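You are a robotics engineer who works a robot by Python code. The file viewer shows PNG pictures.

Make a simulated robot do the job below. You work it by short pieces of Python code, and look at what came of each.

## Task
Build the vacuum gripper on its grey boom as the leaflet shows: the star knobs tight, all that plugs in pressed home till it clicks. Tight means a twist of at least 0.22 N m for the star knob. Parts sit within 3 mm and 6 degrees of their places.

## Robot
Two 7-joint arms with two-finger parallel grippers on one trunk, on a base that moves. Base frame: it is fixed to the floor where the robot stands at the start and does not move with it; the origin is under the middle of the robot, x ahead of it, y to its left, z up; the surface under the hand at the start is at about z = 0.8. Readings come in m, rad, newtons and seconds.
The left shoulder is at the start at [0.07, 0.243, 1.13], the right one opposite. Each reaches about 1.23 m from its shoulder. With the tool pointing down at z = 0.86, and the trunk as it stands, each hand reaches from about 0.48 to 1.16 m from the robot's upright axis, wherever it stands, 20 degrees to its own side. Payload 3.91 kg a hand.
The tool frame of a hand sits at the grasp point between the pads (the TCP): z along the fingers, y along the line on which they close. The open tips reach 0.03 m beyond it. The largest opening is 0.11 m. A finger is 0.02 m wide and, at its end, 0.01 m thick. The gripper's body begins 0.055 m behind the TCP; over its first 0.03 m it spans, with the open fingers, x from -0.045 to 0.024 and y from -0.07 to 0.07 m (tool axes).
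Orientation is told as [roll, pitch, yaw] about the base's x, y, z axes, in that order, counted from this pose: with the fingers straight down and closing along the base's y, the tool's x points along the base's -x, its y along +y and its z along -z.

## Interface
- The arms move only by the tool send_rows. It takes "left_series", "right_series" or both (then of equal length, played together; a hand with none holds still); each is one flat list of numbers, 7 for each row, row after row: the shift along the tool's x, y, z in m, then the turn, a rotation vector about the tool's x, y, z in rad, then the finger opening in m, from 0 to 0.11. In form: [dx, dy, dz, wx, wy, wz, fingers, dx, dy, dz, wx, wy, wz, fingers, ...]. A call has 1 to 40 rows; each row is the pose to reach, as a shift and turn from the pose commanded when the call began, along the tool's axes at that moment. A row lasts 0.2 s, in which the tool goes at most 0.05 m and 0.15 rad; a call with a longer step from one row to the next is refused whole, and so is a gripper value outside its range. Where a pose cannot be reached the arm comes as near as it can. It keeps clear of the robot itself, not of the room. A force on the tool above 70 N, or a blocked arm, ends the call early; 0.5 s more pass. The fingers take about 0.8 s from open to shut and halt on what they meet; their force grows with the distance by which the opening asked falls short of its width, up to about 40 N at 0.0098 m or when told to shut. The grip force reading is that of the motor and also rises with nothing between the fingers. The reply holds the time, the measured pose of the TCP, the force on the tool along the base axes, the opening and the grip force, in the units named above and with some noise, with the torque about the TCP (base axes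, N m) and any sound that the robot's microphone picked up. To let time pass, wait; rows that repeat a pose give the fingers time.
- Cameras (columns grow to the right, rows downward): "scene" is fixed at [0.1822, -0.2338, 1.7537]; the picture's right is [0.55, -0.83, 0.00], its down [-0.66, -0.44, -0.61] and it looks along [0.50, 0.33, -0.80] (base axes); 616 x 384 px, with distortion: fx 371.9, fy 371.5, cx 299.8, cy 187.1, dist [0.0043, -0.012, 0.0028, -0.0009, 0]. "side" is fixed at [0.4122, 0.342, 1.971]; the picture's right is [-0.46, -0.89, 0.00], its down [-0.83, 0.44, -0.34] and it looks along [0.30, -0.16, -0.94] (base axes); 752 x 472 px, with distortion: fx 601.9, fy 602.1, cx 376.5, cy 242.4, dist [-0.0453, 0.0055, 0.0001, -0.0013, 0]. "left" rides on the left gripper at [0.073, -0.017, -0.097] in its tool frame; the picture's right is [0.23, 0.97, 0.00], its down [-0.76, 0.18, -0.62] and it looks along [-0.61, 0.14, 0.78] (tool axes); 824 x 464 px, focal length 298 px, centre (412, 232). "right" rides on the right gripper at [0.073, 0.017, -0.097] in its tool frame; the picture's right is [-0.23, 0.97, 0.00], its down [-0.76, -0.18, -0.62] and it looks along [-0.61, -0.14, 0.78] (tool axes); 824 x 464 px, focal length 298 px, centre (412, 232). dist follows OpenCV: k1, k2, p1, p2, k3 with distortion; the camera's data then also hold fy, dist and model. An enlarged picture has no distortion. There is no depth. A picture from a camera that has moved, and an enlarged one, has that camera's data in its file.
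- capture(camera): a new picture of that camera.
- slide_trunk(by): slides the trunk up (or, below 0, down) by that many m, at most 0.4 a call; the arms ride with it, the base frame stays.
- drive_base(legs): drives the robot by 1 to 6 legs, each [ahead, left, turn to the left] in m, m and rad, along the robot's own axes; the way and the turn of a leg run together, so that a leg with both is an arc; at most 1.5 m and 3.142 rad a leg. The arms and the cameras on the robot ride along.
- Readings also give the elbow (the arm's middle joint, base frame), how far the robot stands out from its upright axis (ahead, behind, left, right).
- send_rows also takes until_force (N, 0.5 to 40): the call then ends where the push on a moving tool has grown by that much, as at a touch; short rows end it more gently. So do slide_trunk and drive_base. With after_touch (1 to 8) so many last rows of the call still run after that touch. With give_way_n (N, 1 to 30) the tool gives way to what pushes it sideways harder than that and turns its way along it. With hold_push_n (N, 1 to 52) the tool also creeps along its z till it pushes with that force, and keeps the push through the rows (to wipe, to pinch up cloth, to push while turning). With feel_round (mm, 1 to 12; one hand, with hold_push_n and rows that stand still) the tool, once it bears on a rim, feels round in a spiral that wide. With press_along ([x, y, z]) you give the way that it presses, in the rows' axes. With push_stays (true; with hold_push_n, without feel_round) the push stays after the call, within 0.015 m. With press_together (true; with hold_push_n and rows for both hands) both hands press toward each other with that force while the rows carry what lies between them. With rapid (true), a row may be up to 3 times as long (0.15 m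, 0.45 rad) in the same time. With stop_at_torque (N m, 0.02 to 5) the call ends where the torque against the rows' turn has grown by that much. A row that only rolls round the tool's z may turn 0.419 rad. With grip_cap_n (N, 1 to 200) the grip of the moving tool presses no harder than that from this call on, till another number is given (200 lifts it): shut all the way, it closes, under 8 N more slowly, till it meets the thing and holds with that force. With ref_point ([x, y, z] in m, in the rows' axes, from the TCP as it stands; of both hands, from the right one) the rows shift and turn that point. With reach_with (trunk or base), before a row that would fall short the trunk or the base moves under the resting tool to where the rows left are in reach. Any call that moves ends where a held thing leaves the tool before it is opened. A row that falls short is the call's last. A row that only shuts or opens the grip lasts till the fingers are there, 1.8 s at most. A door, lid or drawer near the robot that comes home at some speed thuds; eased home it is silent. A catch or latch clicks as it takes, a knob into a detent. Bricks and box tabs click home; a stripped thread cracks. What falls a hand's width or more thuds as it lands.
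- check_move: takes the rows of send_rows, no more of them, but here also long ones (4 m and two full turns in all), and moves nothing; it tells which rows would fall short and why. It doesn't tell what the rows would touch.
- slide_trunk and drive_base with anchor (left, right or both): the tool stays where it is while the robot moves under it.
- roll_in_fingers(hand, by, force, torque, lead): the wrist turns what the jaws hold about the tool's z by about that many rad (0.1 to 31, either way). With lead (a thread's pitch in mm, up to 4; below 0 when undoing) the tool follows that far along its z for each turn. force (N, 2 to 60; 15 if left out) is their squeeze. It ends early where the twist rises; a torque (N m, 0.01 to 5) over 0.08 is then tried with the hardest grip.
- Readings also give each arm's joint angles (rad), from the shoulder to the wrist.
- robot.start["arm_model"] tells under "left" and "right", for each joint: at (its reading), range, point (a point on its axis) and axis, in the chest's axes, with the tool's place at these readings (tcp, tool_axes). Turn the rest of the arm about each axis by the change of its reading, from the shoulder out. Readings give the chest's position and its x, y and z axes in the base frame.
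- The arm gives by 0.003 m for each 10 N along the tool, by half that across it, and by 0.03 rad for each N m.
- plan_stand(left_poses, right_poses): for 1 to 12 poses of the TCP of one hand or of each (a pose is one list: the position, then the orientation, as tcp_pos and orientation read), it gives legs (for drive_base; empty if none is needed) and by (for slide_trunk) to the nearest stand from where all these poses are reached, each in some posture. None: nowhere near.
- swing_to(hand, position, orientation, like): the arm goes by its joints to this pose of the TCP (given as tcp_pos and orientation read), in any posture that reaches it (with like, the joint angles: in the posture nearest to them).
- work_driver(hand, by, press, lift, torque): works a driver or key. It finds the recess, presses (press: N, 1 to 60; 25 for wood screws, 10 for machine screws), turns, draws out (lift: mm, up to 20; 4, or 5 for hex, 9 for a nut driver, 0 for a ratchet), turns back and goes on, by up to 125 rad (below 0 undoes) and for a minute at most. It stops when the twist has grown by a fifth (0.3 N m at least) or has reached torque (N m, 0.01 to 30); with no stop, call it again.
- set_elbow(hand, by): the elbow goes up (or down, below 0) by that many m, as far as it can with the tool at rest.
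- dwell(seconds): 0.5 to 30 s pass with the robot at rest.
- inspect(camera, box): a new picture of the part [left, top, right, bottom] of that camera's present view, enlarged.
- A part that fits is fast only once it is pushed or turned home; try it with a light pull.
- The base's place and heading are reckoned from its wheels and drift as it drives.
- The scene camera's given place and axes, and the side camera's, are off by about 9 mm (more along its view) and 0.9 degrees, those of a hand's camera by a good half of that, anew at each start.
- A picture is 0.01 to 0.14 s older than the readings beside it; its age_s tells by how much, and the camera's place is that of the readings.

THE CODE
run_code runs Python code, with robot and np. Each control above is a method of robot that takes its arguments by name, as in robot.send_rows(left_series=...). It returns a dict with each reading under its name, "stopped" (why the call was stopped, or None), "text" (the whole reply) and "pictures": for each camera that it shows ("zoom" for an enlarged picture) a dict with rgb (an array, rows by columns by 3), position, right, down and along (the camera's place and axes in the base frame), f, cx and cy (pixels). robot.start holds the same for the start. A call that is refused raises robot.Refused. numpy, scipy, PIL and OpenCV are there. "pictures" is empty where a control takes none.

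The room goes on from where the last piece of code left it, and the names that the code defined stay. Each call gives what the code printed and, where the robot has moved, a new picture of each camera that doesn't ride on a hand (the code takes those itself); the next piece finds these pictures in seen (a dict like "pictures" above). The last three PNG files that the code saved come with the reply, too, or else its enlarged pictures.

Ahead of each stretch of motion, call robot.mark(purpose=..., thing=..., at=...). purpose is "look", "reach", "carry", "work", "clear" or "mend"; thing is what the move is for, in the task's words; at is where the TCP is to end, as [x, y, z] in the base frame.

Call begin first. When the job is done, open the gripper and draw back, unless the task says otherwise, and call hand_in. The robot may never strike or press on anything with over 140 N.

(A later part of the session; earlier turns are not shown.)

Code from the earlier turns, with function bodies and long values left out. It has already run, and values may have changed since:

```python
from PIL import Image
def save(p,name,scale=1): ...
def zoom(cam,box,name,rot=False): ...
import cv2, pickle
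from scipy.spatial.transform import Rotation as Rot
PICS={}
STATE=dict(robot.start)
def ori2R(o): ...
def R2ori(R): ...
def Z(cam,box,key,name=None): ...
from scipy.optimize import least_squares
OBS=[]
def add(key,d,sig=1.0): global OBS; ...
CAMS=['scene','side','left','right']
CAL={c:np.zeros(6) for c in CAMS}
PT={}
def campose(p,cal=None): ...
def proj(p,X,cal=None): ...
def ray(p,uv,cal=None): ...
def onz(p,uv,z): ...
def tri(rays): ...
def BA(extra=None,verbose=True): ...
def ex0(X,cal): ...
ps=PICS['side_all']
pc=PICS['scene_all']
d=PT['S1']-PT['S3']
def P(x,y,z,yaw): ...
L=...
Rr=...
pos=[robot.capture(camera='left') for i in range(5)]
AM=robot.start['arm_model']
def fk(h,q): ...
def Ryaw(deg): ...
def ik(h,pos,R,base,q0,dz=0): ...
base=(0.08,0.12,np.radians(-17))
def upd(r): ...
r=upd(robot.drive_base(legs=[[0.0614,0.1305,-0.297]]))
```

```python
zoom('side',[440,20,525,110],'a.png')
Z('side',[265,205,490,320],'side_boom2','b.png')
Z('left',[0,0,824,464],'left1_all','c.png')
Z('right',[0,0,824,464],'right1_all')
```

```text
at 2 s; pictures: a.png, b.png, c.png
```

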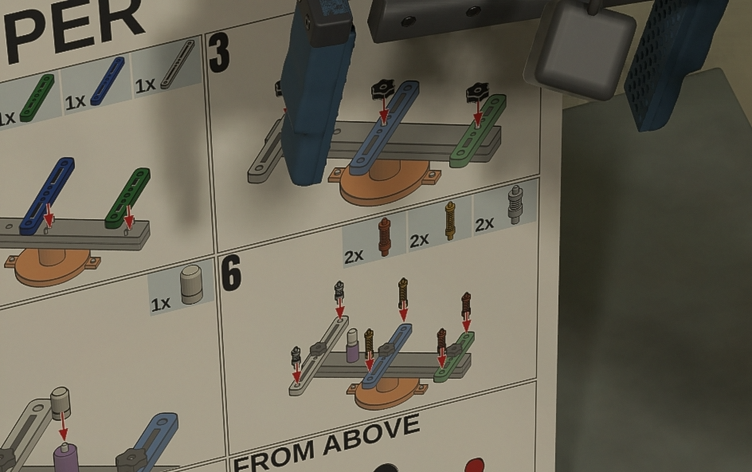

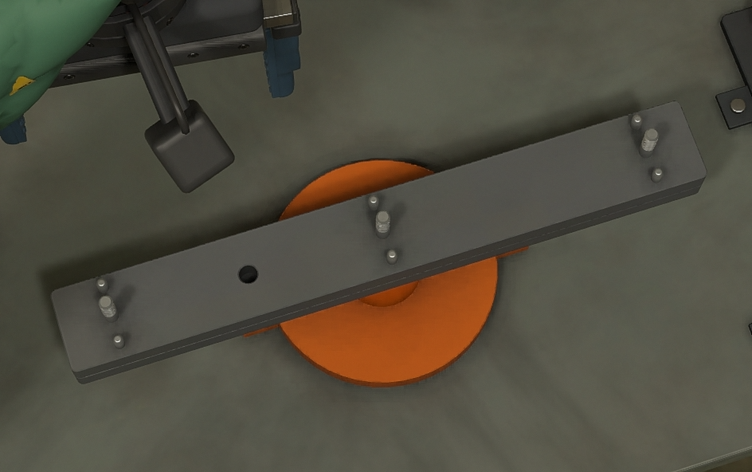

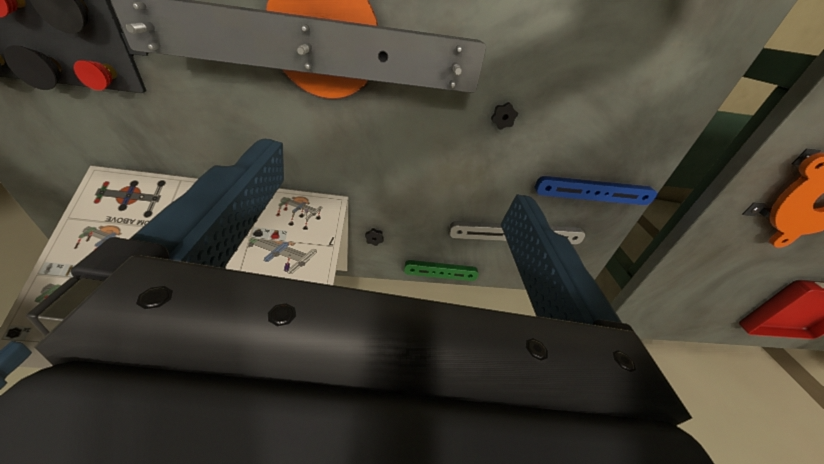

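```python
from scipy import ndimage as ndi
from scipy.optimize import minimize
NP=[0]
def basecam(cam):
    p=dict(robot.capture(camera=cam)['pictures'][cam]); p['cam']=cam; return p
def ZA(cam,X,key=None,w=None,p0=None,name=None):
    p0=p0 or basecam(cam); H,W=p0['rgb'].shape[:2]
    uv=proj(p0,X); w=w or W/6; h=w*H/W
    l=np.clip(uv[0]-w/2,0,W-w); t=np.clip(uv[1]-h/2,0,H-h)
    if key is None: NP[0]+=1; key='%s_%d'%(cam,NP[0])
    p=Z(cam,[l,t,l+w,t+h],key,name); p['key']=key; return p
def rect(p,X,half=0.012,n=240,ex=None,ey=None):
    ex=np.array([0,-1.,0]) if ex is None else ex; ey=np.array([-1.,0,0]) if ey is None else ey
    s=(np.arange(n)-(n-1)/2)*(2*half/n)
    G=np.asarray(X)+s[None,:,None]*ex+s[:,None,None]*ey
    uv=proj(p,G).astype(np.float32)
    return cv2.remap(np.asarray(p['rgb']),uv[...,0]-.5,uv[...,1]-.5,cv2.INTER_CUBIC),2*half/n
def circ(p,X,rr,search=0.005,half=None,arc=None,ex=None,ey=None,n=240,sm=1.5):
    ex=np.array([0,-1.,0]) if ex is None else ex; ey=np.array([-1.,0,0]) if ey is None else ey
    half=half or (rr[1]+search+0.002)
    im,s=rect(p,X,half,n,ex,ey); g=np.sqrt(im.astype(np.float32)+4)
    gx=np.stack([ndi.gaussian_filter(g[...,c],sm,order=(0,1)) for c in range(3)],-1); gy=np.stack([ndi.gaussian_filter(g[...,c],sm,order=(1,0)) for c in range(3)],-1)
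    a=np.linspace(0,2*np.pi,72,endpoint=False) if arc is None else np.radians(np.linspace(arc[0],arc[1],60))
    ca,sa=np.cos(a),np.sin(a); c0=(n-1)/2
    mags=[np.sqrt(np.sqrt(((gx*c+gy*d)**2).sum(-1))) for c,d in zip(ca,sa)]
    k=int(search/s); best=(-1,)
    for r in np.arange(rr[0]/s,rr[1]/s+.5,1.0):
        acc=np.zeros((2*k+1,2*k+1))
        for m,c,d in zip(mags,ca,sa):
            x=int(round(c0-k+r*c)); y=int(round(c0-k+r*d)); acc+=m[y:y+2*k+1,x:x+2*k+1]
        j=np.unravel_index(acc.argmax(),acc.shape)
        if acc[j]>best[0]: best=(acc[j],c0-k+j[1],c0-k+j[0],r)
    M=np.stack(mags)
    def sc(v): return -ndi.map_coordinates(M,[np.arange(len(a)),v[1]+v[2]*sa,v[0]+v[2]*ca],order=1).mean()+10*max(0,rr[0]/s-v[2],v[2]-rr[1]/s)
    v0=np.array(best[1:]); o=minimize(sc,v0,method='Nelder-Mead',options=dict(initial_simplex=v0+np.r_[np.zeros((1,3)),np.eye(3)*.8],xatol=.02)); v=o.x
    C=np.asarray(X)+(v[0]-c0)*s*ex+(v[1]-c0)*s*ey
    vis=np.clip((im/255.)**0.7*290,0,255).astype(np.uint8).copy()
    for c,d in zip(ca[::3],sa[::3]): cv2.circle(vis,(int(round(v[0]+v[2]*c)),int(round(v[1]+v[2]*d))),1,(0,255,0),-1)
    cv2.drawMarker(vis,(int(c0),int(c0)),(255,0,0),cv2.MARKER_CROSS,8)
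    return C,v[2]*s,-o.fun,vis
def montage(ims,labels,name,cols=5):
    h=max(i.shape[0] for i in ims); w=max(i.shape[1] for i in ims); rows=-(-len(ims)//cols)
    M=np.zeros((rows*h,min(cols,len(ims))*w,3),np.uint8)
    for i,(im,l) in enumerate(zip(ims,labels)):
        im=im.copy(); cv2.putText(im,l,(3,14),cv2.FONT_HERSHEY_SIMPLEX,.5,(255,255,0),1); M[i//cols*h:i//cols*h+im.shape[0],i%cols*w:i%cols*w+im.shape[1]]=im
    Image.fromarray(M).save(name)
RR={}
for n in 'WBG':
    for e in 'lcr': RR[n+e]=(0.0038,0.0056)
    for e in 'ab': RR[n+e]=(0.0026,0.004)
for n in ['K1','K2','K3']: RR[n]=(0.0033,0.0052)
RR['H']=(0.0038,0.0058)
for n in ['S1','S2','S3']: RR[n]=(0.0024,0.0043)
LAST={}
def look(cam,names,name='a.png',search=0.006,**kw):
    p0=basecam(cam); ims=[];ls=[]; LAST.clear()
    for n in names:
        uv=proj(p0,PT[n]); H,W=p0['rgb'].shape[:2]
        if not(3<uv[0]<W-3 and 3<uv[1]<H-3): print(n,'out'); continue
        p=ZA(cam,PT[n],p0=p0); C,r,s,vis=circ(p,PT[n],RR[n],search,**kw)
        LAST[n]=(p['key'],proj(p,C),C,r); ims.append(vis); ls.append('%s r%.1f'%(n,r*1000)); print(n,C,'d',np.round((C-PT[n])*1000,1),'r',round(r*1000,2),'s',round(s,2))
    if ims: montage(ims,ls,name)
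def accept(names=None,sig=1.0):
    for n in (names or list(LAST)): add(LAST[n][0],{n:LAST[n][1]},sig)
look('left',['H','S1','S2','S3','K1','K2','Bl','Bc','Br','Wr','Wl','Gl','Gc','Gr'])
ZA('left',PT['S1'],name='b.png');ZA('left',PT['S2'],name='c.png');
```

```text
H [0.7323 0.2508 0.8822] d [ 0.4 -1.4  0. ] r 5.2 s 1.27
S1 [0.7464 0.3302 0.9102] d [ 0.7 -0.7  0. ] r 3.01 s 0.98
S2 [0.7185 0.1712 0.9102] d [-0.3 -1.7  0. ] r 3.0 s 0.81
S3 [0.6906 0.0131 0.9102] d [ 0.  -1.9  0. ] r 3.97 s 0.62
K1 [0.8291 0.4135 0.813 ] d [ 0.1 -1.3  0. ] r 4.37 s 0.85
K2 [1.0477 0.1904 0.8131] d [ 0.6 -1.6  0. ] r 4.29 s 0.86
Bl [0.9829 0.6771 0.8131] d [-0.  -1.8  0. ] r 5.14 s 1.12
Bc [0.9683 0.5901 0.8131] d [ 0.  -1.5  0. ] r 4.44 s 1.09
Br [0.9536 0.503  0.8131] d [-0.  -1.5  0. ] r 5.18 s 1.01
Wr [1.0412 0.3552 0.8131] d [ 0.4 -1.5  0. ] r 5.22 s 0.96
Wl [1.0699 0.5803 0.8131] d [ 0.2 -1.6  0. ] r 5.15 s 1.19
Gl [1.1646 0.3833 0.8131] d [ 0.5 -1.5  0. ] r 5.11 s 0.99
Gc [1.1519 0.3213 0.813 ] d [ 0.6 -1.3  0. ] r 4.44 s 1.0
Gr [1.139  0.2593 0.8131] d [ 0.6 -1.4  0. ] r 5.15 s 0.97
at 2 s; pictures: a.png, b.png, c.png
```

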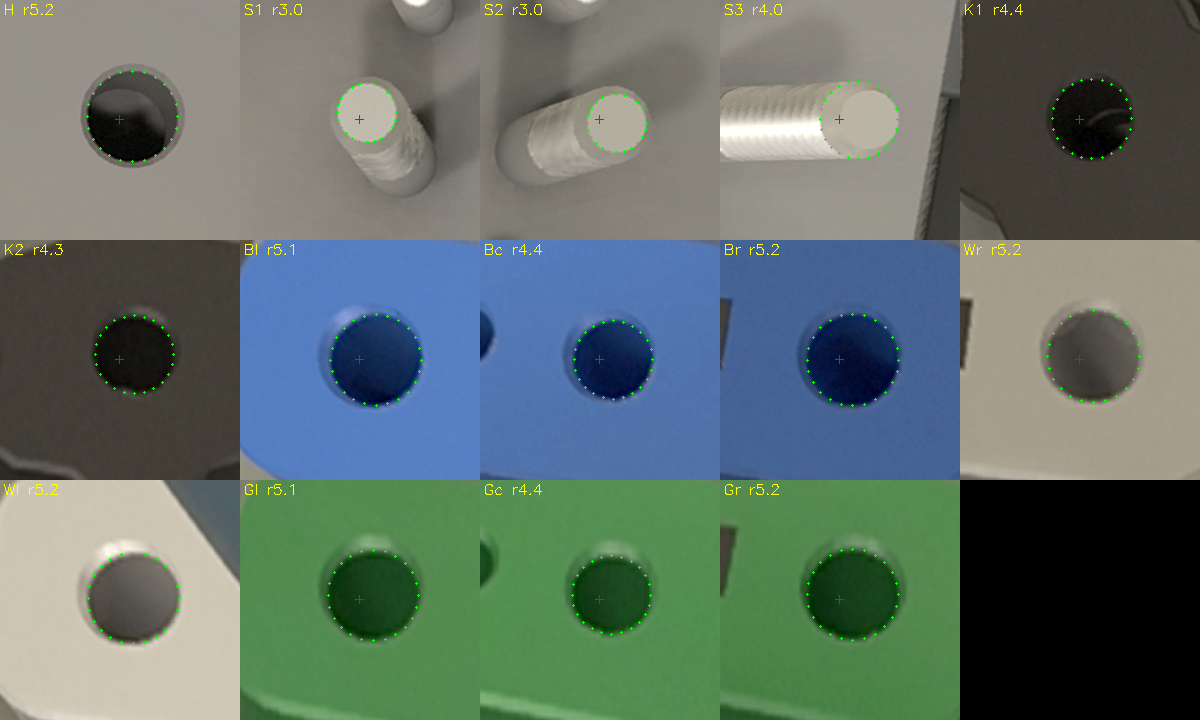

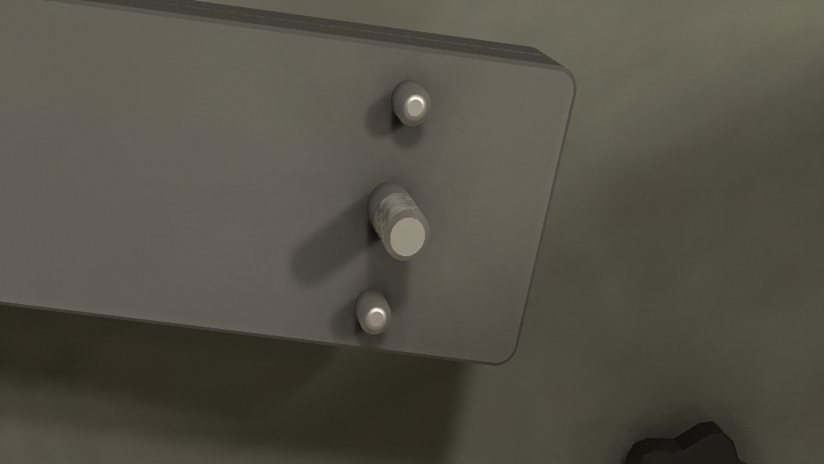

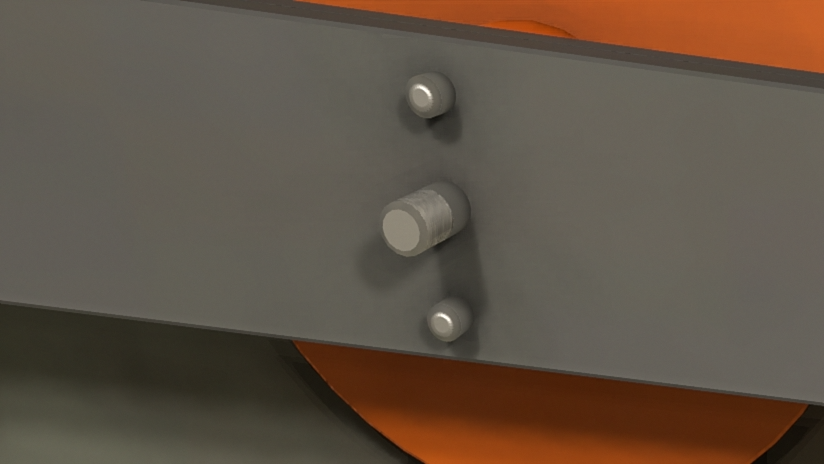

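```python
accept([n for n in LAST if n!='S3'],1.0)
for n in ['S1','S2','S3']: RR[n]=(0.0027,0.0033)
look('left',['S3']); accept()
GRIP={'left':0.11,'right':0.11}
def pose(h): return np.array(STATE[h+'_tcp_pos'],float),ori2R(STATE[h+'_orientation'])
def camtool(h):
    p=basecam(h); Rc=np.stack([p['right'],p['down'],p['along']],1); u,_,vt=np.linalg.svd(Rc); return np.array(p['position']),u@vt
CT={'left':[], 'right':[]}
def logct(h):
    c,Rc=camtool(h); p,R=pose(h); CT[h].append((R.T@(c-p),R.T@Rc)); return CT[h][-1]
for h in CT:
    t,Rr_=logct(h); print(h,t,Rr_.T.ravel())
    p0=robot.start['pictures'].get(h)
def mkrows(h,wps,v=0.04,w=0.125,blend=0.03,acc=3,start=None,gspan=(0,1)):
    p0,R0_=start or pose(h)
    pts=[np.r_[0,0,0,0,0,0,GRIP[h]]]
    for wp in wps:
        p,R,g=wp; last=pts[-1]
        d=R0_.T@(np.asarray(p,float)-p0); rv=last[3:6] if R is None else Rot.from_matrix(R0_.T@R).as_rotvec()
        pts.append(np.r_[d,rv,last[6] if g is None else g])
    pts=np.array(pts); dense=[pts[0]]
    for i in range(1,len(pts)-1):
        a,b,c=pts[i-1],pts[i],pts[i+1]
        fa=min(.5,blend/max(np.linalg.norm((a-b)[:3]),1e-6)); fc=min(.5,blend/max(np.linalg.norm((c-b)[:3]),1e-6))
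        A=b+(a-b)*fa; C=b+(c-b)*fc
        for t in np.linspace(0,1,21): dense.append((1-t)**2*A+2*t*(1-t)*b+t*t*C)
    dense.append(pts[-1]); dense=np.array(dense); dd=np.diff(dense,axis=0)
    s=np.r_[0,np.cumsum(np.maximum(np.maximum(np.linalg.norm(dd[:,:3],axis=1)/v,np.linalg.norm(dd[:,3:6],axis=1)/w),1e-9))]
    n=max(1,int(np.ceil(s[-1])))
    while True:
        k=np.arange(n); sp=np.minimum(1,np.minimum((k+1)/acc,(n-k)/acc))
        if sp.sum()>=s[-1]: break
        n+=1
    ss=np.cumsum(sp)/sp.sum()*s[-1]
    return np.stack([np.interp(ss,s,dense[:,j]) for j in range(7)],1)
def brief(r,h):
    o=np.degrees(r[h+'_orientation'])
    print(h,'t',r['time_s'],'pos',r[h+'_tcp_pos'],'ori',np.round(o,2),'F',r[h+'_force'],'T',r[h+'_wrist_torque'],'w',r[h+'_grip_width'],'gf',r[h+'_finger_force'],'stop',r['stopped'])
    skip=('time_s','left_','right_','trunk travel','robot x','stands out','chest ')
    for l in r['text'].split('\n'):
        if not l.startswith(skip): print('  >',l)
def send(h,rows,**kw):
    rows=np.asarray(rows,float).reshape(-1,7)
    r=upd(getattr(robot,'send_rows')(**{h+'_series':[round(float(x),6) for x in rows.ravel()]},**kw)); GRIP[h]=float(rows[-1,6]); brief(r,h); return r
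def go(h,wps,v=0.04,w=0.125,blend=0.03,acc=3,hold=0,**kw):
    rows=mkrows(h,wps,v,w,blend,acc)
    if hold: rows=np.r_[rows,np.repeat(rows[-1:],hold,0)]
    return send(h,rows,**kw)
def mark(pu,th,at): robot.mark(purpose=pu,thing=th,at=[round(float(x),4) for x in at])
tg=PT['Wc']+[0,-0.0015,0]; tg[2]=0.89
rows=mkrows('left',[(tg+[0,0,0.04],Ryaw(82.7),0.055),(tg,None,None)])
print(len(rows),robot.check_move(left_series=[float(x) for x in rows.ravel()])['text'])
mark('reach','white cross bar',tg)
send('left',rows); print(logct('left'))
Z('left',[0,0,824,464],'l_all','a.png');
```

```text
S3 [0.6906 0.012  0.9102] d [ 0. -3.  0.] r 3.0 s 0.58
left [ 0.0743 -0.0169 -0.0955] [ 0.2291  0.9734  0.0013 -0.7609  0.1799 -0.6235 -0.6071  0.1418  0.7818]
right [ 0.0721  0.015  -0.0977] [-0.2261  0.9741 -0.0019 -0.7615 -0.178  -0.6232 -0.6074 -0.1395  0.782 ]
17 every row is in reach
left t 7.2 pos [1.0539, 0.4674, 0.8917] ori [-0.06 -0.17 82.74] F [0.3, -0.3, 0.4] T [-0.02, -0.01, -0.04] w 0.0551 gf 0.0 stop None
  > left joints allow a turn about the tool's z of: [1.745, -4.014]
(array([ 0.0738, -0.0163, -0.0961]), array([[ 0.2266, -0.7615, -0.6073],
       [ 0.974 ,  0.1769,  0.1416],
       [-0.0004, -0.6236,  0.7817]]))
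at 7 s; pictures: scene, side, a.png
```

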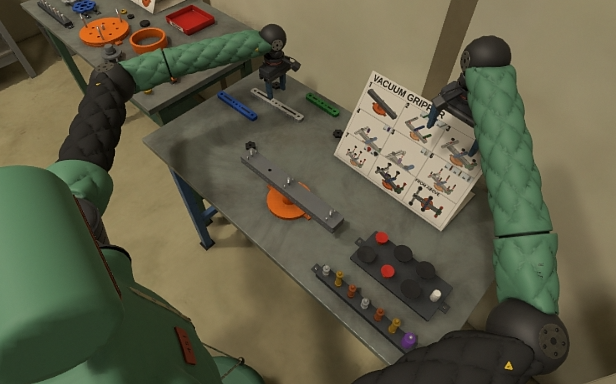

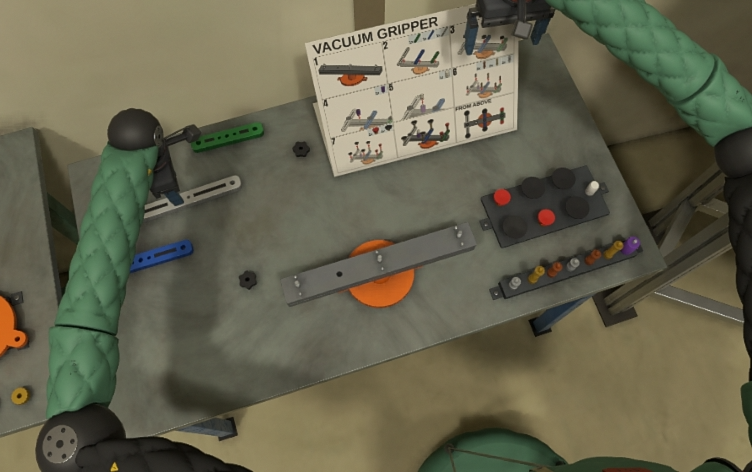

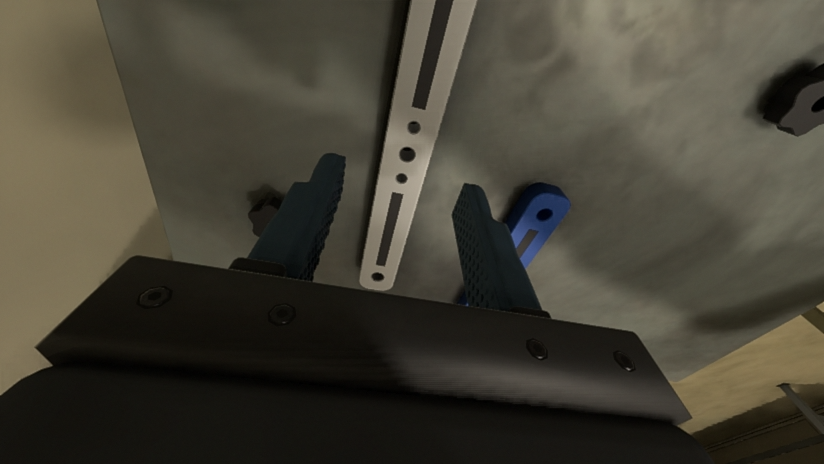

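```python
def nomcam(h):
    s=-1 if h=='left' else 1; a=np.radians(13.1); t=np.radians(38.57)
    rad=np.array([np.cos(a),s*np.sin(a),0]); al=-np.sin(t)*rad+np.array([0,0,np.cos(t)]); dn=-np.cos(t)*rad-np.array([0,0,np.sin(t)])
    return 0.075*rad+[0,0,-0.097],np.stack([np.cross(dn,al),dn,al],1)
def pose_r(h): return np.array(STATE[h+'_tcp_pos'],float),ori2R(STATE[h+'_orientation'])
def toolof(p):
    Rc=np.stack([p['right'],p['down'],p['along']],1); u,_,vt=np.linalg.svd(Rc); Rc=u@vt
    t,Rn=nomcam(p['cam']); R=Rc@Rn.T; return np.array(p['position'])-R@t,R
def pose(h): return toolof(basecam(h))
def show(h):
    p,R=pose(h); print(h,'pose',p,np.round(np.degrees(R2ori(R)),2)); return p,R
def logct(h):
    c,Rc=camtool(h); p,R=pose_r(h); CT[h].append((R.T@(c-p),R.T@Rc)); return CT[h][-1]
show('left');show('right')
for n in 'WBG':
    d=PT[n+'l']-PT[n+'r']; d/=np.linalg.norm(d); PT[n+'a']=PT[n+'c']+0.017*d; PT[n+'b']=PT[n+'c']-0.017*d
look('left',['Wc','Wa','Wb','Wl','Br','K1'],search=0.005)
```

```text
left pose [1.0531 0.4668 0.8908] [-0.04 -0.18 82.73]
right pose [ 0.9123 -0.1711  1.1286] [ -0.18   0.13 -16.86]
Wc [1.0526 0.4736 0.813 ] d [-2.7  4.5  0. ] r 5.32 s 1.12
Wa [1.0548 0.4903 0.813 ] d [-2.7  4.4  0. ] r 3.39 s 1.02
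Wb [1.0504 0.4562 0.813 ] d [-2.8  4.   0. ] r 3.38 s 0.94
Wl [1.0672 0.5866 0.8131] d [-2.5  4.8  0. ] r 5.26 s 1.28
Br [0.9502 0.5088 0.8131] d [-3.3  4.4  0. ] r 5.28 s 1.15
K1 out
at 7 s; pictures: a.png
```

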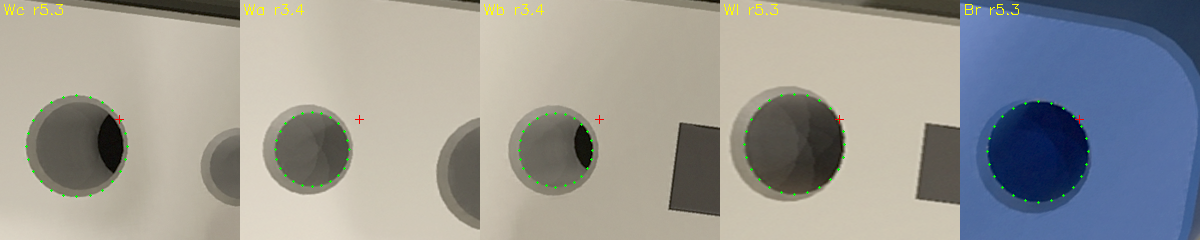

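```python
for n in 'WBG':
    RR[n+'c']=(0.0042,0.0047)
    for e in 'lr': RR[n+e]=(0.0049,0.0054)
    for e in 'ab': RR[n+e]=(0.0032,0.0036)
look('left',['Wc','Wa','Wb','Wl','Br'],search=0.007); accept(sig=1.5)
EP0=np.zeros(3)
_campose=campose
def campose(p,cal=None,ep=None):
    cal=CAL[p['cam']] if cal is None else cal
    if '_R' not in p:
        Rc=np.stack([p['right'],p['down'],p['along']],1).astype(float); u,_,vt=np.linalg.svd(Rc); p['_R']=u@vt
    Rc=p['_R']; c=np.array(p['position'])+Rc@cal[:3]; Rc=Rc@Rot.from_rotvec(cal[3:]).as_matrix()
    if p.get('ep0'):
        Rz=Rot.from_euler('z',EP0[2]).as_matrix(); c=Rz@c+[EP0[0],EP0[1],0]; Rc=Rz@Rc
    return c,Rc
for k,p in PICS.items():
    if p['cam'] in('scene','side') or k.startswith(('left0','right0')): p['ep0']=True
def BA(extra=None,verbose=True,only=None):
    names=sorted({o[1] for o in OBS}); names=[n for n in names if len({(PICS[o[0]]['cam'],tuple(np.round(PICS[o[0]]['position'],2))) for o in OBS if o[1]==n})>=2]
    obs=[o for o in OBS if o[1] in names]
    X0=np.array([PT[n] if n in PT else tri([ray(PICS[o[0]],o[2]) for o in obs if o[1]==n]) for n in names])
    idx={n:i for i,n in enumerate(names)}
    cams=np.array([CAMS.index(PICS[o[0]]['cam']) for o in obs]); ii=np.array([idx[o[1]] for o in obs])
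    for o in obs: campose(PICS[o[0]])
    Rs=np.array([PICS[o[0]]['_R'] for o in obs]); cs=np.array([PICS[o[0]]['position'] for o in obs]); e0=np.array([bool(PICS[o[0]].get('ep0')) for o in obs])
    fs=np.array([[PICS[o[0]][k] for k in('f','cx','cy')] for o in obs]); uv=np.array([o[2] for o in obs]); sg=np.array([o[3] for o in obs])
    def rep(x):
        cal=x[:24].reshape(4,6); ep=x[24:27]; X=x[27:].reshape(-1,3)[ii].copy()
        X[e0]=(X[e0]-[ep[0],ep[1],0])@Rot.from_euler('z',ep[2]).as_matrix()
        q=np.einsum('ni,nij->nj',X-cs,Rs)-cal[cams,:3]; q=np.einsum('ni,nij->nj',q,Rot.from_rotvec(cal[:,3:]).as_matrix()[cams])
        return fs[:,:1]*q[:,:2]/q[:,2:]+fs[:,1:]-uv
    def f(x):
        res=[(rep(x)/sg[:,None]).ravel(),x[24:27]/np.array([.003,.003,.005])]; X=x[27:].reshape(-1,3)
        for i,c in enumerate(CAMS): res.append(x[6*i:6*i+6]/((1 if i<2 else .55)*np.array([.005,.005,.008,.009,.009,.009])))
        if extra: res.append(extra({n:X[i] for n,i in idx.items()},{c:x[6*i:6*i+6] for i,c in enumerate(CAMS)}))
        return np.concatenate(res)
    s=least_squares(f,np.concatenate([np.concatenate([CAL[c] for c in CAMS]),EP0,X0.ravel()]),x_scale=0.001,loss='soft_l1',f_scale=2)
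    for i,c in enumerate(CAMS): CAL[c]=s.x[6*i:6*i+6]
    EP0[:]=s.x[24:27]
    sd=np.sqrt(np.diag(np.linalg.inv(s.jac.T@s.jac)))
    for n,i in idx.items(): PT[n]=s.x[27+3*i:30+3*i]
    print('cost',round(s.cost,1),len(s.fun),'ep0',EP0*1000)
    for i,c in enumerate(CAMS): print(c,np.round(CAL[c]*1000,1),np.round(sd[6*i:6*i+6]*1000,1))
    for n,i in idx.items():
        if only is None or n in only: print(n,np.round(PT[n],4),np.round(sd[27+3*i:30+3*i]*1000,1))
    for o,e in zip(obs,rep(s.x)):
        if np.linalg.norm(e)>2.5*o[3]: print('big',o[0],o[1],np.round(e,1))
BA(ex0,only=['Wc','Wl','Wr','Bc','Gc','S1','S2','S3','H','K1','K2','K3','sc1'])
```

```text
Wc [1.0526 0.4733 0.813 ] d [-2.7  4.2  0. ] r 4.58 s 1.02
Wa [1.0548 0.4903 0.813 ] d [-2.7  4.4  0. ] r 3.39 s 1.01
Wb [1.0504 0.4562 0.813 ] d [-2.8  4.   0. ] r 3.38 s 0.94
Wl [1.0672 0.5866 0.8131] d [-2.5  4.8  0. ] r 5.26 s 1.3
Br [0.9503 0.5088 0.8131] d [-3.3  4.4  0. ] r 5.28 s 1.17
cost 14.6 271 ep0 [ 0.6055 -1.4463  0.3553]
scene [ -2.8   0.1  11.   -0.8 -10.6  -1.8] [3.1 3.1 3.9 2.3 2.4 2.8]
side [-0.7  6.2 -7.8 -2.3  2.4  1.8] [3.2 3.3 3.5 2.8 2.7 2.7]
left [ 2.5  0.2 -0.9 -4.3  7.7 -2.2] [1.1 1.7 2.2 1.7 2.2 2.3]
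right [-4.  -1.4 -4.   1.8  1.2 -3.6] [2.  2.1 2.9 3.4 3.6 2.9]
Bc [0.9646 0.5918 0.815 ] [0.7 0.8 2.8]
Gc [1.1485 0.3236 0.815 ] [1.3 1.  2.8]
H [0.7294 0.2522 0.8835] [0.9 0.8 3.2]
K1 [0.8259 0.415  0.8148] [0.6 0.5 2.9]
K2 [1.0447 0.1927 0.8149] [1.3 1.  2.9]
K3 [1.144  0.5357 0.8148] [1.5 1.3 2.9]
S1 [0.7431 0.3314 0.9125] [0.7 0.7 2.9]
S2 [0.7157 0.173  0.9125] [1.  1.  2.9]
S3 [0.6882 0.0147 0.9125] [1.4 1.4 2.9]
Wc [1.052  0.4695 0.815 ] [0.9 0.7 2.8]
Wl [1.0662 0.5824 0.815 ] [0.9 1.  2.8]
Wr [1.0378 0.3573 0.815 ] [0.9 0.8 2.8]
sc1 [ 0.7089 -0.0759  0.805 ] [2.1 1.9 3.8]
at 7 s; pictures: a.png
```

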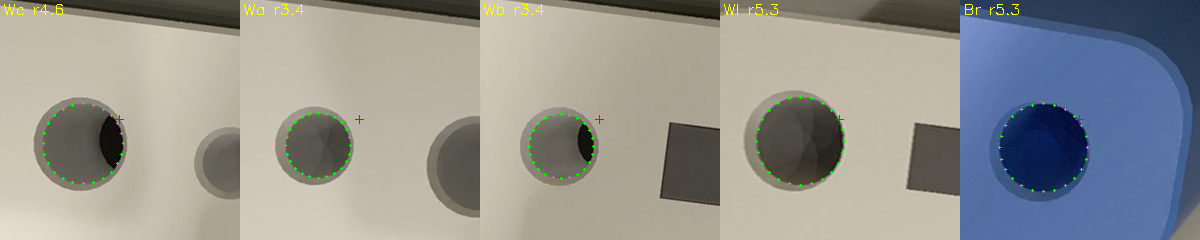

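```python
def overlay(p,pts,name,col=(0,255,0),gam=0.6,lines=None):
    im=np.clip((np.asarray(p['rgb'])/255.)**gam*270,0,255).astype(np.uint8).copy()
    for X in pts:
        u=proj(p,X)-.5; cv2.drawMarker(im,(int(round(u[0])),int(round(u[1]))),col,cv2.MARKER_CROSS,9)
    for L in lines or []:
        u=proj(p,np.array(L))-.5; cv2.polylines(im,[np.round(u*16).astype(np.int32)],False,col,1,cv2.LINE_AA,4)
    Image.fromarray(im).save(name); return im
p,R=pose('left'); w=0.0551
for s,nm in((-1,'a.png'),(1,'b.png')):
    q=ZA('left',p+R@[0,s*w/2,0.022],key='lf%d'%s)
    overlay(q,[p+R@[x,s*w/2,0.03] for x in(-.01,0,.01)]+[p+R@[x,s*w/2,0.0] for x in(-.01,0,.01)],nm)
q=Z('left',[340,80,480,220],'l_bar','c.png')
```

```text
at 7 s; pictures: a.png, b.png, c.png
```

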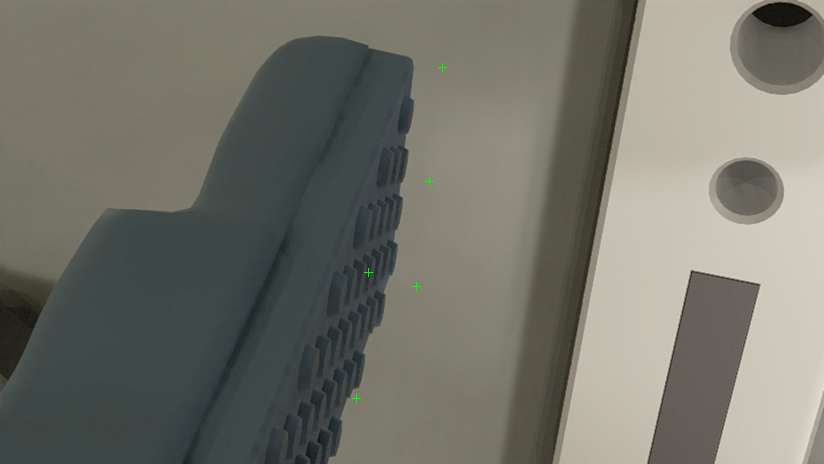

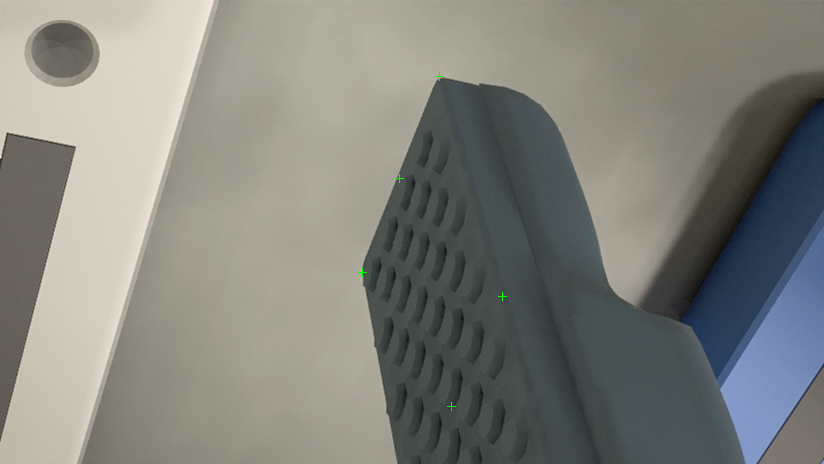

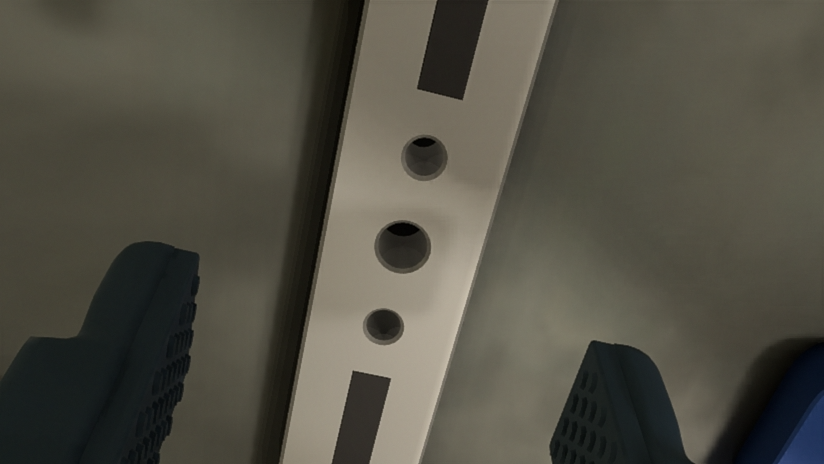

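```python
FOBS=[('lf-1',1,-1,0.0551,(413,59),2),('lf1',1,1,0.0551,(440,78),2),('lf1',-1,1,0.0551,(363,268),3),
      ('left0_boom',1,-1,0.11,(470,238),1.5),('left0_boom',-1,-1,0.11,(473,321),2),('left0_bars',1,1,0.11,(754,78),1.5),('left0_bars',-1,1,0.11,(704,170),2)]
p,R=pose('right'); w=0.11
for s,nm in((-1,'a.png'),(1,'b.png')):
    q=ZA('right',p+R@[0,s*w/2,0.022],key='rf%d'%s)
    overlay(q,[p+R@[x,s*w/2,0.03] for x in(-.01,.01)],nm)
```

```text
at 7 s; pictures: a.png, b.png
```

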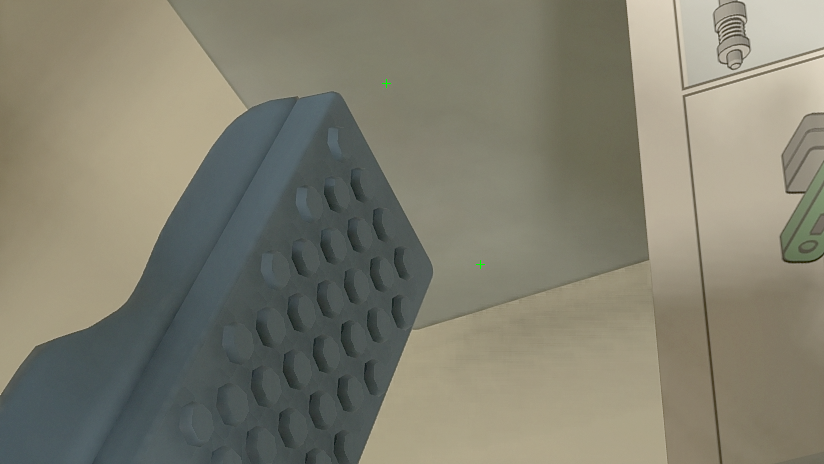

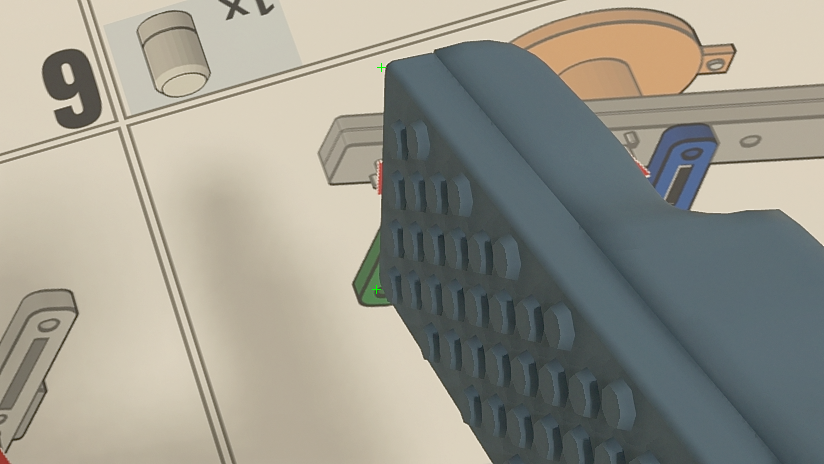

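```python
FOBS+=[('rf-1',1,-1,0.11,(339,91),2),('rf-1',-1,-1,0.11,(434,270),2),('rf1',1,1,0.11,(386,63),2),('rf1',-1,1,0.11,(380,285),5)]
def fres(cal,b=0.0008,ret=False):
    res=[]
    for key,sx,sy,w,uv,sg in FOBS:
        p=PICS[key]; t,Rn=nomcam(p['cam']); c=cal[p['cam']]
        q=(np.array([sx*0.0100,sy*(w/2+b),0.03])-t)@Rn-c[:3]; q=q@Rot.from_rotvec(c[3:]).as_matrix()
        e=p['f']*q[:2]/q[2]+[p['cx'],p['cy']]-uv
        res+=list(e if ret else e/(sg+p['f']*0.0002/0.14))
    return np.array(res)
def ex1(X,cal): return np.r_[ex0(X,cal),fres(cal)]
BA(ex1,only=['Wc','Wl','Wr','Bc','Gc','S1','S2','S3','H','K1','K2','K3','sc1'])
print(fres(CAL,ret=True).reshape(-1,2).round(1).tolist())
# bar width and thickness
q=PICS['l_bar']; z=PT['Wc'][2]+0.0008
for uv in [(346,100),(521,130),(297,380),(437,410)]: print(onz(q,uv,z))
for k in ['sc1','sc2']: print(PT[k])
```

```text
cost 18.8 293 ep0 [ 1.0675 -1.6986  0.0933]
scene [ -2.5  -1.6  15.4  -1.9 -11.9  -3.3] [2.7 2.6 2.7 2.1 2.  2.1]
side [-2.6  5.9 -3.8 -3.1  2.9 -0.3] [2.9 3.1 2.  2.7 2.4 1.8]
left [ 3.6  0.4  1.1 -2.7  7.7 -4.1] [0.2 0.3 0.5 1.2 0.8 1.5]
right [-2.6 -1.7 -0.4  4.4  5.4 -5.5] [0.3 0.5 0.5 2.7 1.3 1.5]
Bc [0.9638 0.5917 0.8144] [0.5 0.6 0.9]
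Gc [1.1474 0.3247 0.8143] [0.7 0.5 0.9]
H [0.7301 0.253  0.8828] [0.5 0.4 1.8]
K1 [0.826  0.4154 0.8141] [0.5 0.4 1. ]
K2 [1.0444 0.194  0.8142] [0.7 0.4 1. ]
K3 [1.1425 0.536  0.8141] [1.  1.  1.1]
S1 [0.7437 0.332  0.912 ] [0.4 0.3 1.2]
S2 [0.7166 0.1739 0.9121] [0.5 0.5 1.2]
S3 [0.6894 0.0159 0.9121] [0.6 0.9 1.1]
Wc [1.051  0.4701 0.8144] [0.2 0.4 0.9]
Wl [1.0649 0.5823 0.8144] [0.3 0.7 0.8]
Wr [1.0373 0.3581 0.8143] [0.5 0.4 0.9]
sc1 [ 0.71   -0.0743  0.8051] [1.6 1.3 2.7]
[[0.7, 0.2], [0.8, -1.6], [-0.8, 6.2], [1.1, 0.3], [0.6, 0.2], [0.1, -2.1], [-1.1, 1.4], [-1.0, -4.1], [2.8, 2.4], [-0.7, -0.1], [-1.4, 6.1]]
[1.063  0.4448 0.8152]
[1.0329 0.4465 0.8152]
[1.0694 0.5008 0.8152]
[1.0403 0.5049 0.8152]
[ 0.71   -0.0743  0.8051]
[ 0.6641 -0.3428  0.8051]
at 7 s; pictures: none, as the robot has not moved
```

```python
def ang(a,b):
    d=PT[a]-PT[b]; return np.degrees(np.arctan2(d[1],d[0]))
def seq(h,rows,grip):
    rows=np.r_[rows,rows[-1:],rows[-1:]]; rows[-1,6]=grip; return rows
tg=np.r_[PT['Wc'][:2],0.833]; yw=ang('Wl','Wr'); print(yw)
mark('reach','white cross bar',tg)
rows=mkrows('left',[(tg+[0,0,0.025],Ryaw(yw),0.046),(tg,None,None)],v=0.025,acc=2,blend=0.01)
send('left',rows,); p,R=show('left'); print('err',(p-tg)*1000)
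look('left',['Wc','Wa','Wb','Wl'],search=0.004); accept(sig=2)
Z('left',[0,0,824,464],'l_all','b.png');
```

```text
82.97423329373447
left t 8.6 pos [1.0512, 0.4723, 0.8337] ori [ 0.17  0.34 83.08] F [0.5, 0.0, -0.1] T [0.0, 0.04, 0.01] w 0.0461 gf 0.1 stop None
  > left joints allow a turn about the tool's z of: [1.745, -4.014]
left pose [1.0505 0.4701 0.8335] [ 0.19  0.36 83.08]
err [-0.4284  0.0404  0.5016]
Wc [1.0499 0.4736 0.8144] d [-1.1  3.5  0. ] r 4.38 s 0.31
Wa [1.0606 0.4831 0.813 ] d [ 3.1 -2.8  0. ] r 3.2 s 0.34
Wb [1.055  0.4481 0.813 ] d [ 1.8 -4.1  0. ] r 3.42 s 0.57
Wl [1.063  0.5856 0.8144] d [-1.9  3.4  0. ] r 4.94 s 0.17
at 9 s; pictures: scene, side, a.png, b.png
```

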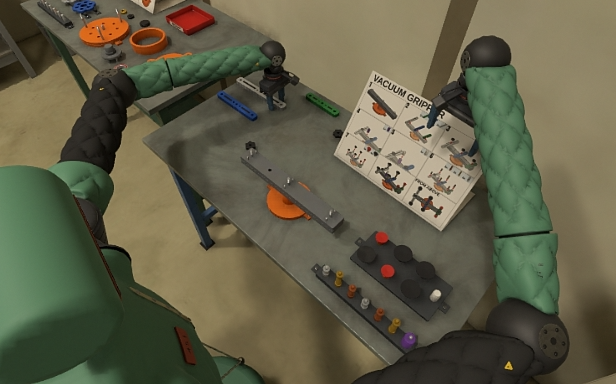

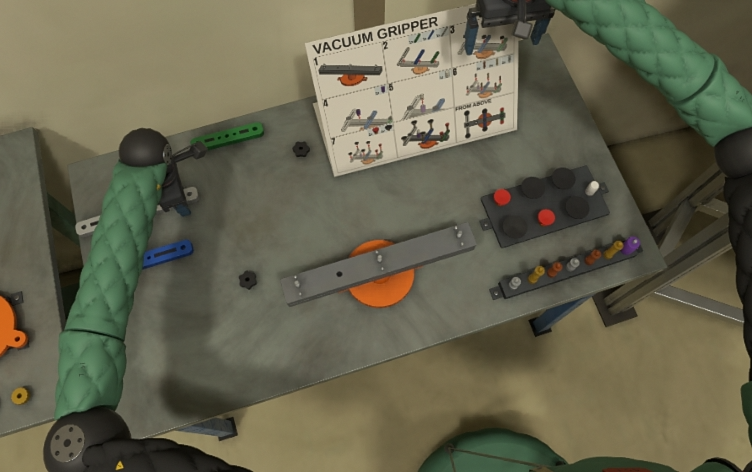

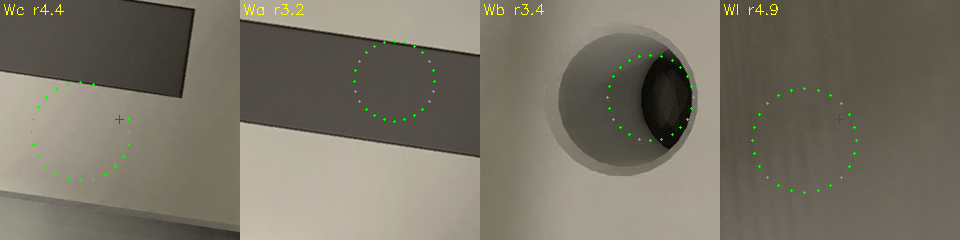

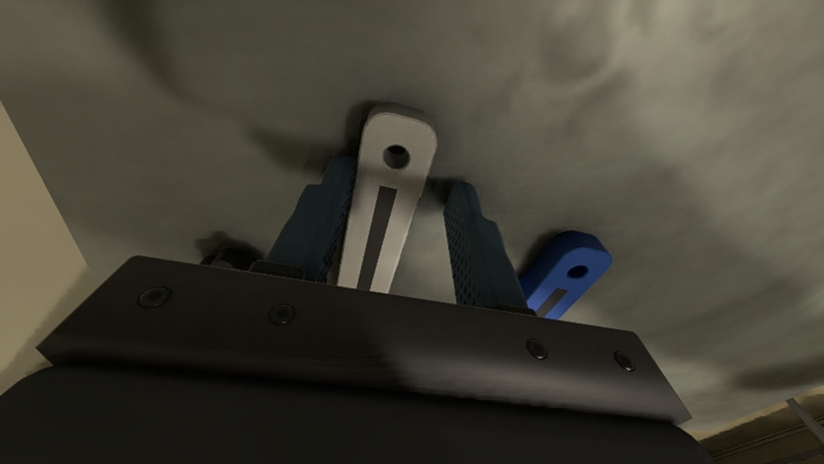

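```python
bad=[LAST[n][0] for n in LAST]; OBS=[o for o in OBS if o[0] not in bad]
Z('side',[60,110,330,300],'side_bars2','a.png')
Z('scene',[205,60,355,150],'scene_bars2','b.png')
Z('left',[320,90,500,230],'l_bar2','c.png')
for k in ['side_bars2','scene_bars2']: PICS[k]['ep0']=True
```

```text
at 9 s; pictures: a.png, b.png, c.png
```

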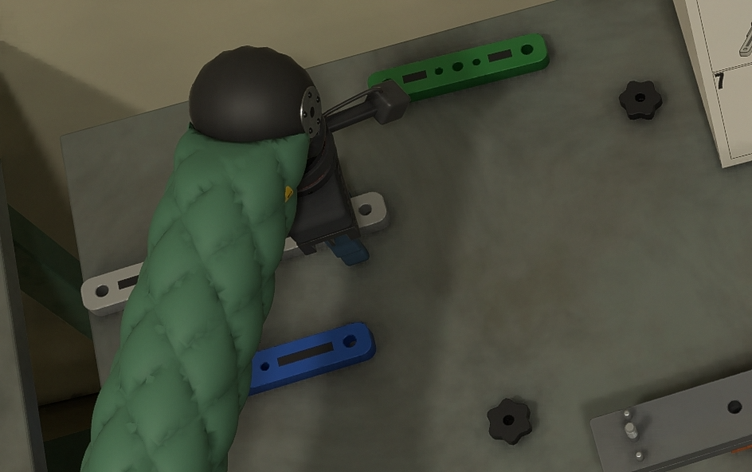

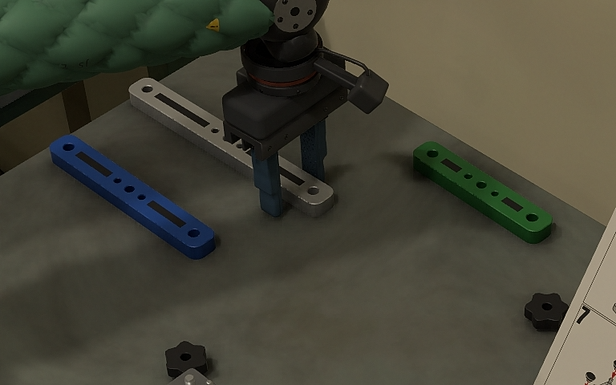

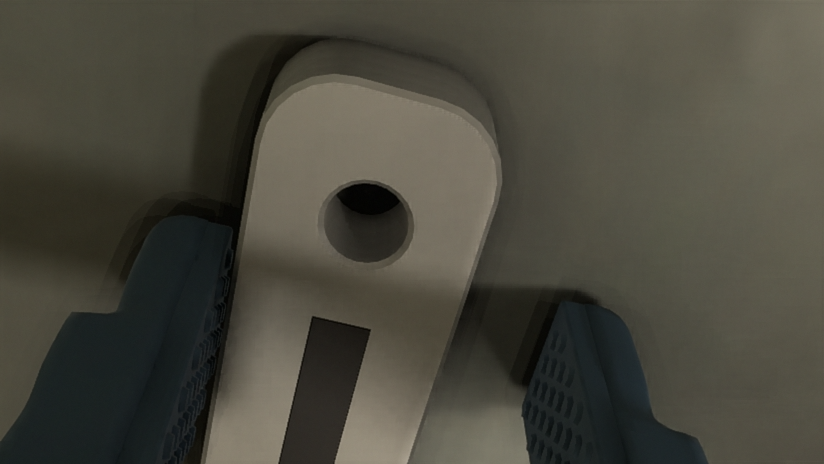

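```python
z=0.8144
for n in ['Wl','Wc','Wr','Wa','Wb']:
    OBS=[(o[0],'old'+n,o[2],o[3]) if o[1]==n else o for o in OBS]; PT['old'+n]=PT[n].copy()
def ex0(X,cal):
    r=[]
    for g in (['Gl','Gc','Gr','oldWl','oldWc','oldWr','Bl','Bc','Br'],['K1','K2','K3'],['S1','S2','S3'],['sc1','sc2','sc3']):
        zs=np.array([X[n][2] for n in g]); r+=list((zs-zs.mean())/0.0002)
    return np.array(r)
a=onz(PICS['l_bar2'],(367,222),z); print(a,onz(PICS['side_bars2'],(365,210),z),onz(PICS['scene_bars2'],(313.5,191),z))
b1=onz(PICS['side_bars2'],(102,291),z); b2=onz(PICS['scene_bars2'],(147.5,89.5),z); print(b1,b2)
print('blue',onz(PICS['side_bars2'],(349.5,341),z),PT['Br'],'green',onz(PICS['side_bars2'],(457.5,66.5),z),PT['Gc'])
PT['Wr']=a; PT['Wl']=(b1+b2)/2; PT['Wc']=(PT['Wr']+PT['Wl'])/2
d=PT['Wl']-PT['Wr']; print(np.linalg.norm(d),ang('Wl','Wr'),PT['Wc']); d/=np.linalg.norm(d); PT['Wa']=PT['Wc']+.017*d; PT['Wb']=PT['Wc']-.017*d
p,R=pose('left'); tg=np.r_[PT['Wc'][:2],0.833]; yw=ang('Wl','Wr')
mark('mend','white cross bar (it has slid aside)',tg)
go('left',[(p+[0,0,0.03],None,0.054),(tg+[0,0,0.03],Ryaw(yw),0.054),(tg,None,0.050)],v=0.03,acc=2,blend=0.025)
p,R=show('left'); print('err',(p-tg)*1000)
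look('left',['Wc','Wa','Wb'],search=0.004)
Z('left',[0,0,824,464],'l_all','b.png');
```

```text
[1.0547 0.4492 0.8144] [1.0549 0.4493 0.8144] [1.0548 0.4483 0.8144]
[1.0877 0.6726 0.8144] [1.0866 0.6715 0.8144]
blue [0.9496 0.5049 0.8144] [0.9495 0.5049 0.8144] green [1.1474 0.3245 0.8144] [1.1474 0.3247 0.8143]
0.22516767793818274 81.7166314484967 [1.0709 0.5606 0.8144]
left t 10.5 pos [1.0718, 0.5618, 0.8334] ori [-0.23 -0.06 81.59] F [-0.2, -0.1, 0.6] T [-0.05, 0.0, 0.0] w 0.0499 gf 0.1 stop None
  > left joints allow a turn about the tool's z of: [1.571, -4.363]
left pose [1.0697 0.5623 0.834 ] [-0.33 -0.06 81.65]
err [-1.2908  1.6208  0.9869]
Wc [1.0694 0.5629 0.8144] d [-1.5  2.2  0. ] r 4.6 s 0.93
Wa [1.0719 0.5799 0.8144] d [-1.5  2.4  0. ] r 3.39 s 1.09
Wb [1.0668 0.5456 0.8144] d [-1.7  1.8  0. ] r 3.6 s 0.64
at 11 s; pictures: scene, side, a.png, b.png
```

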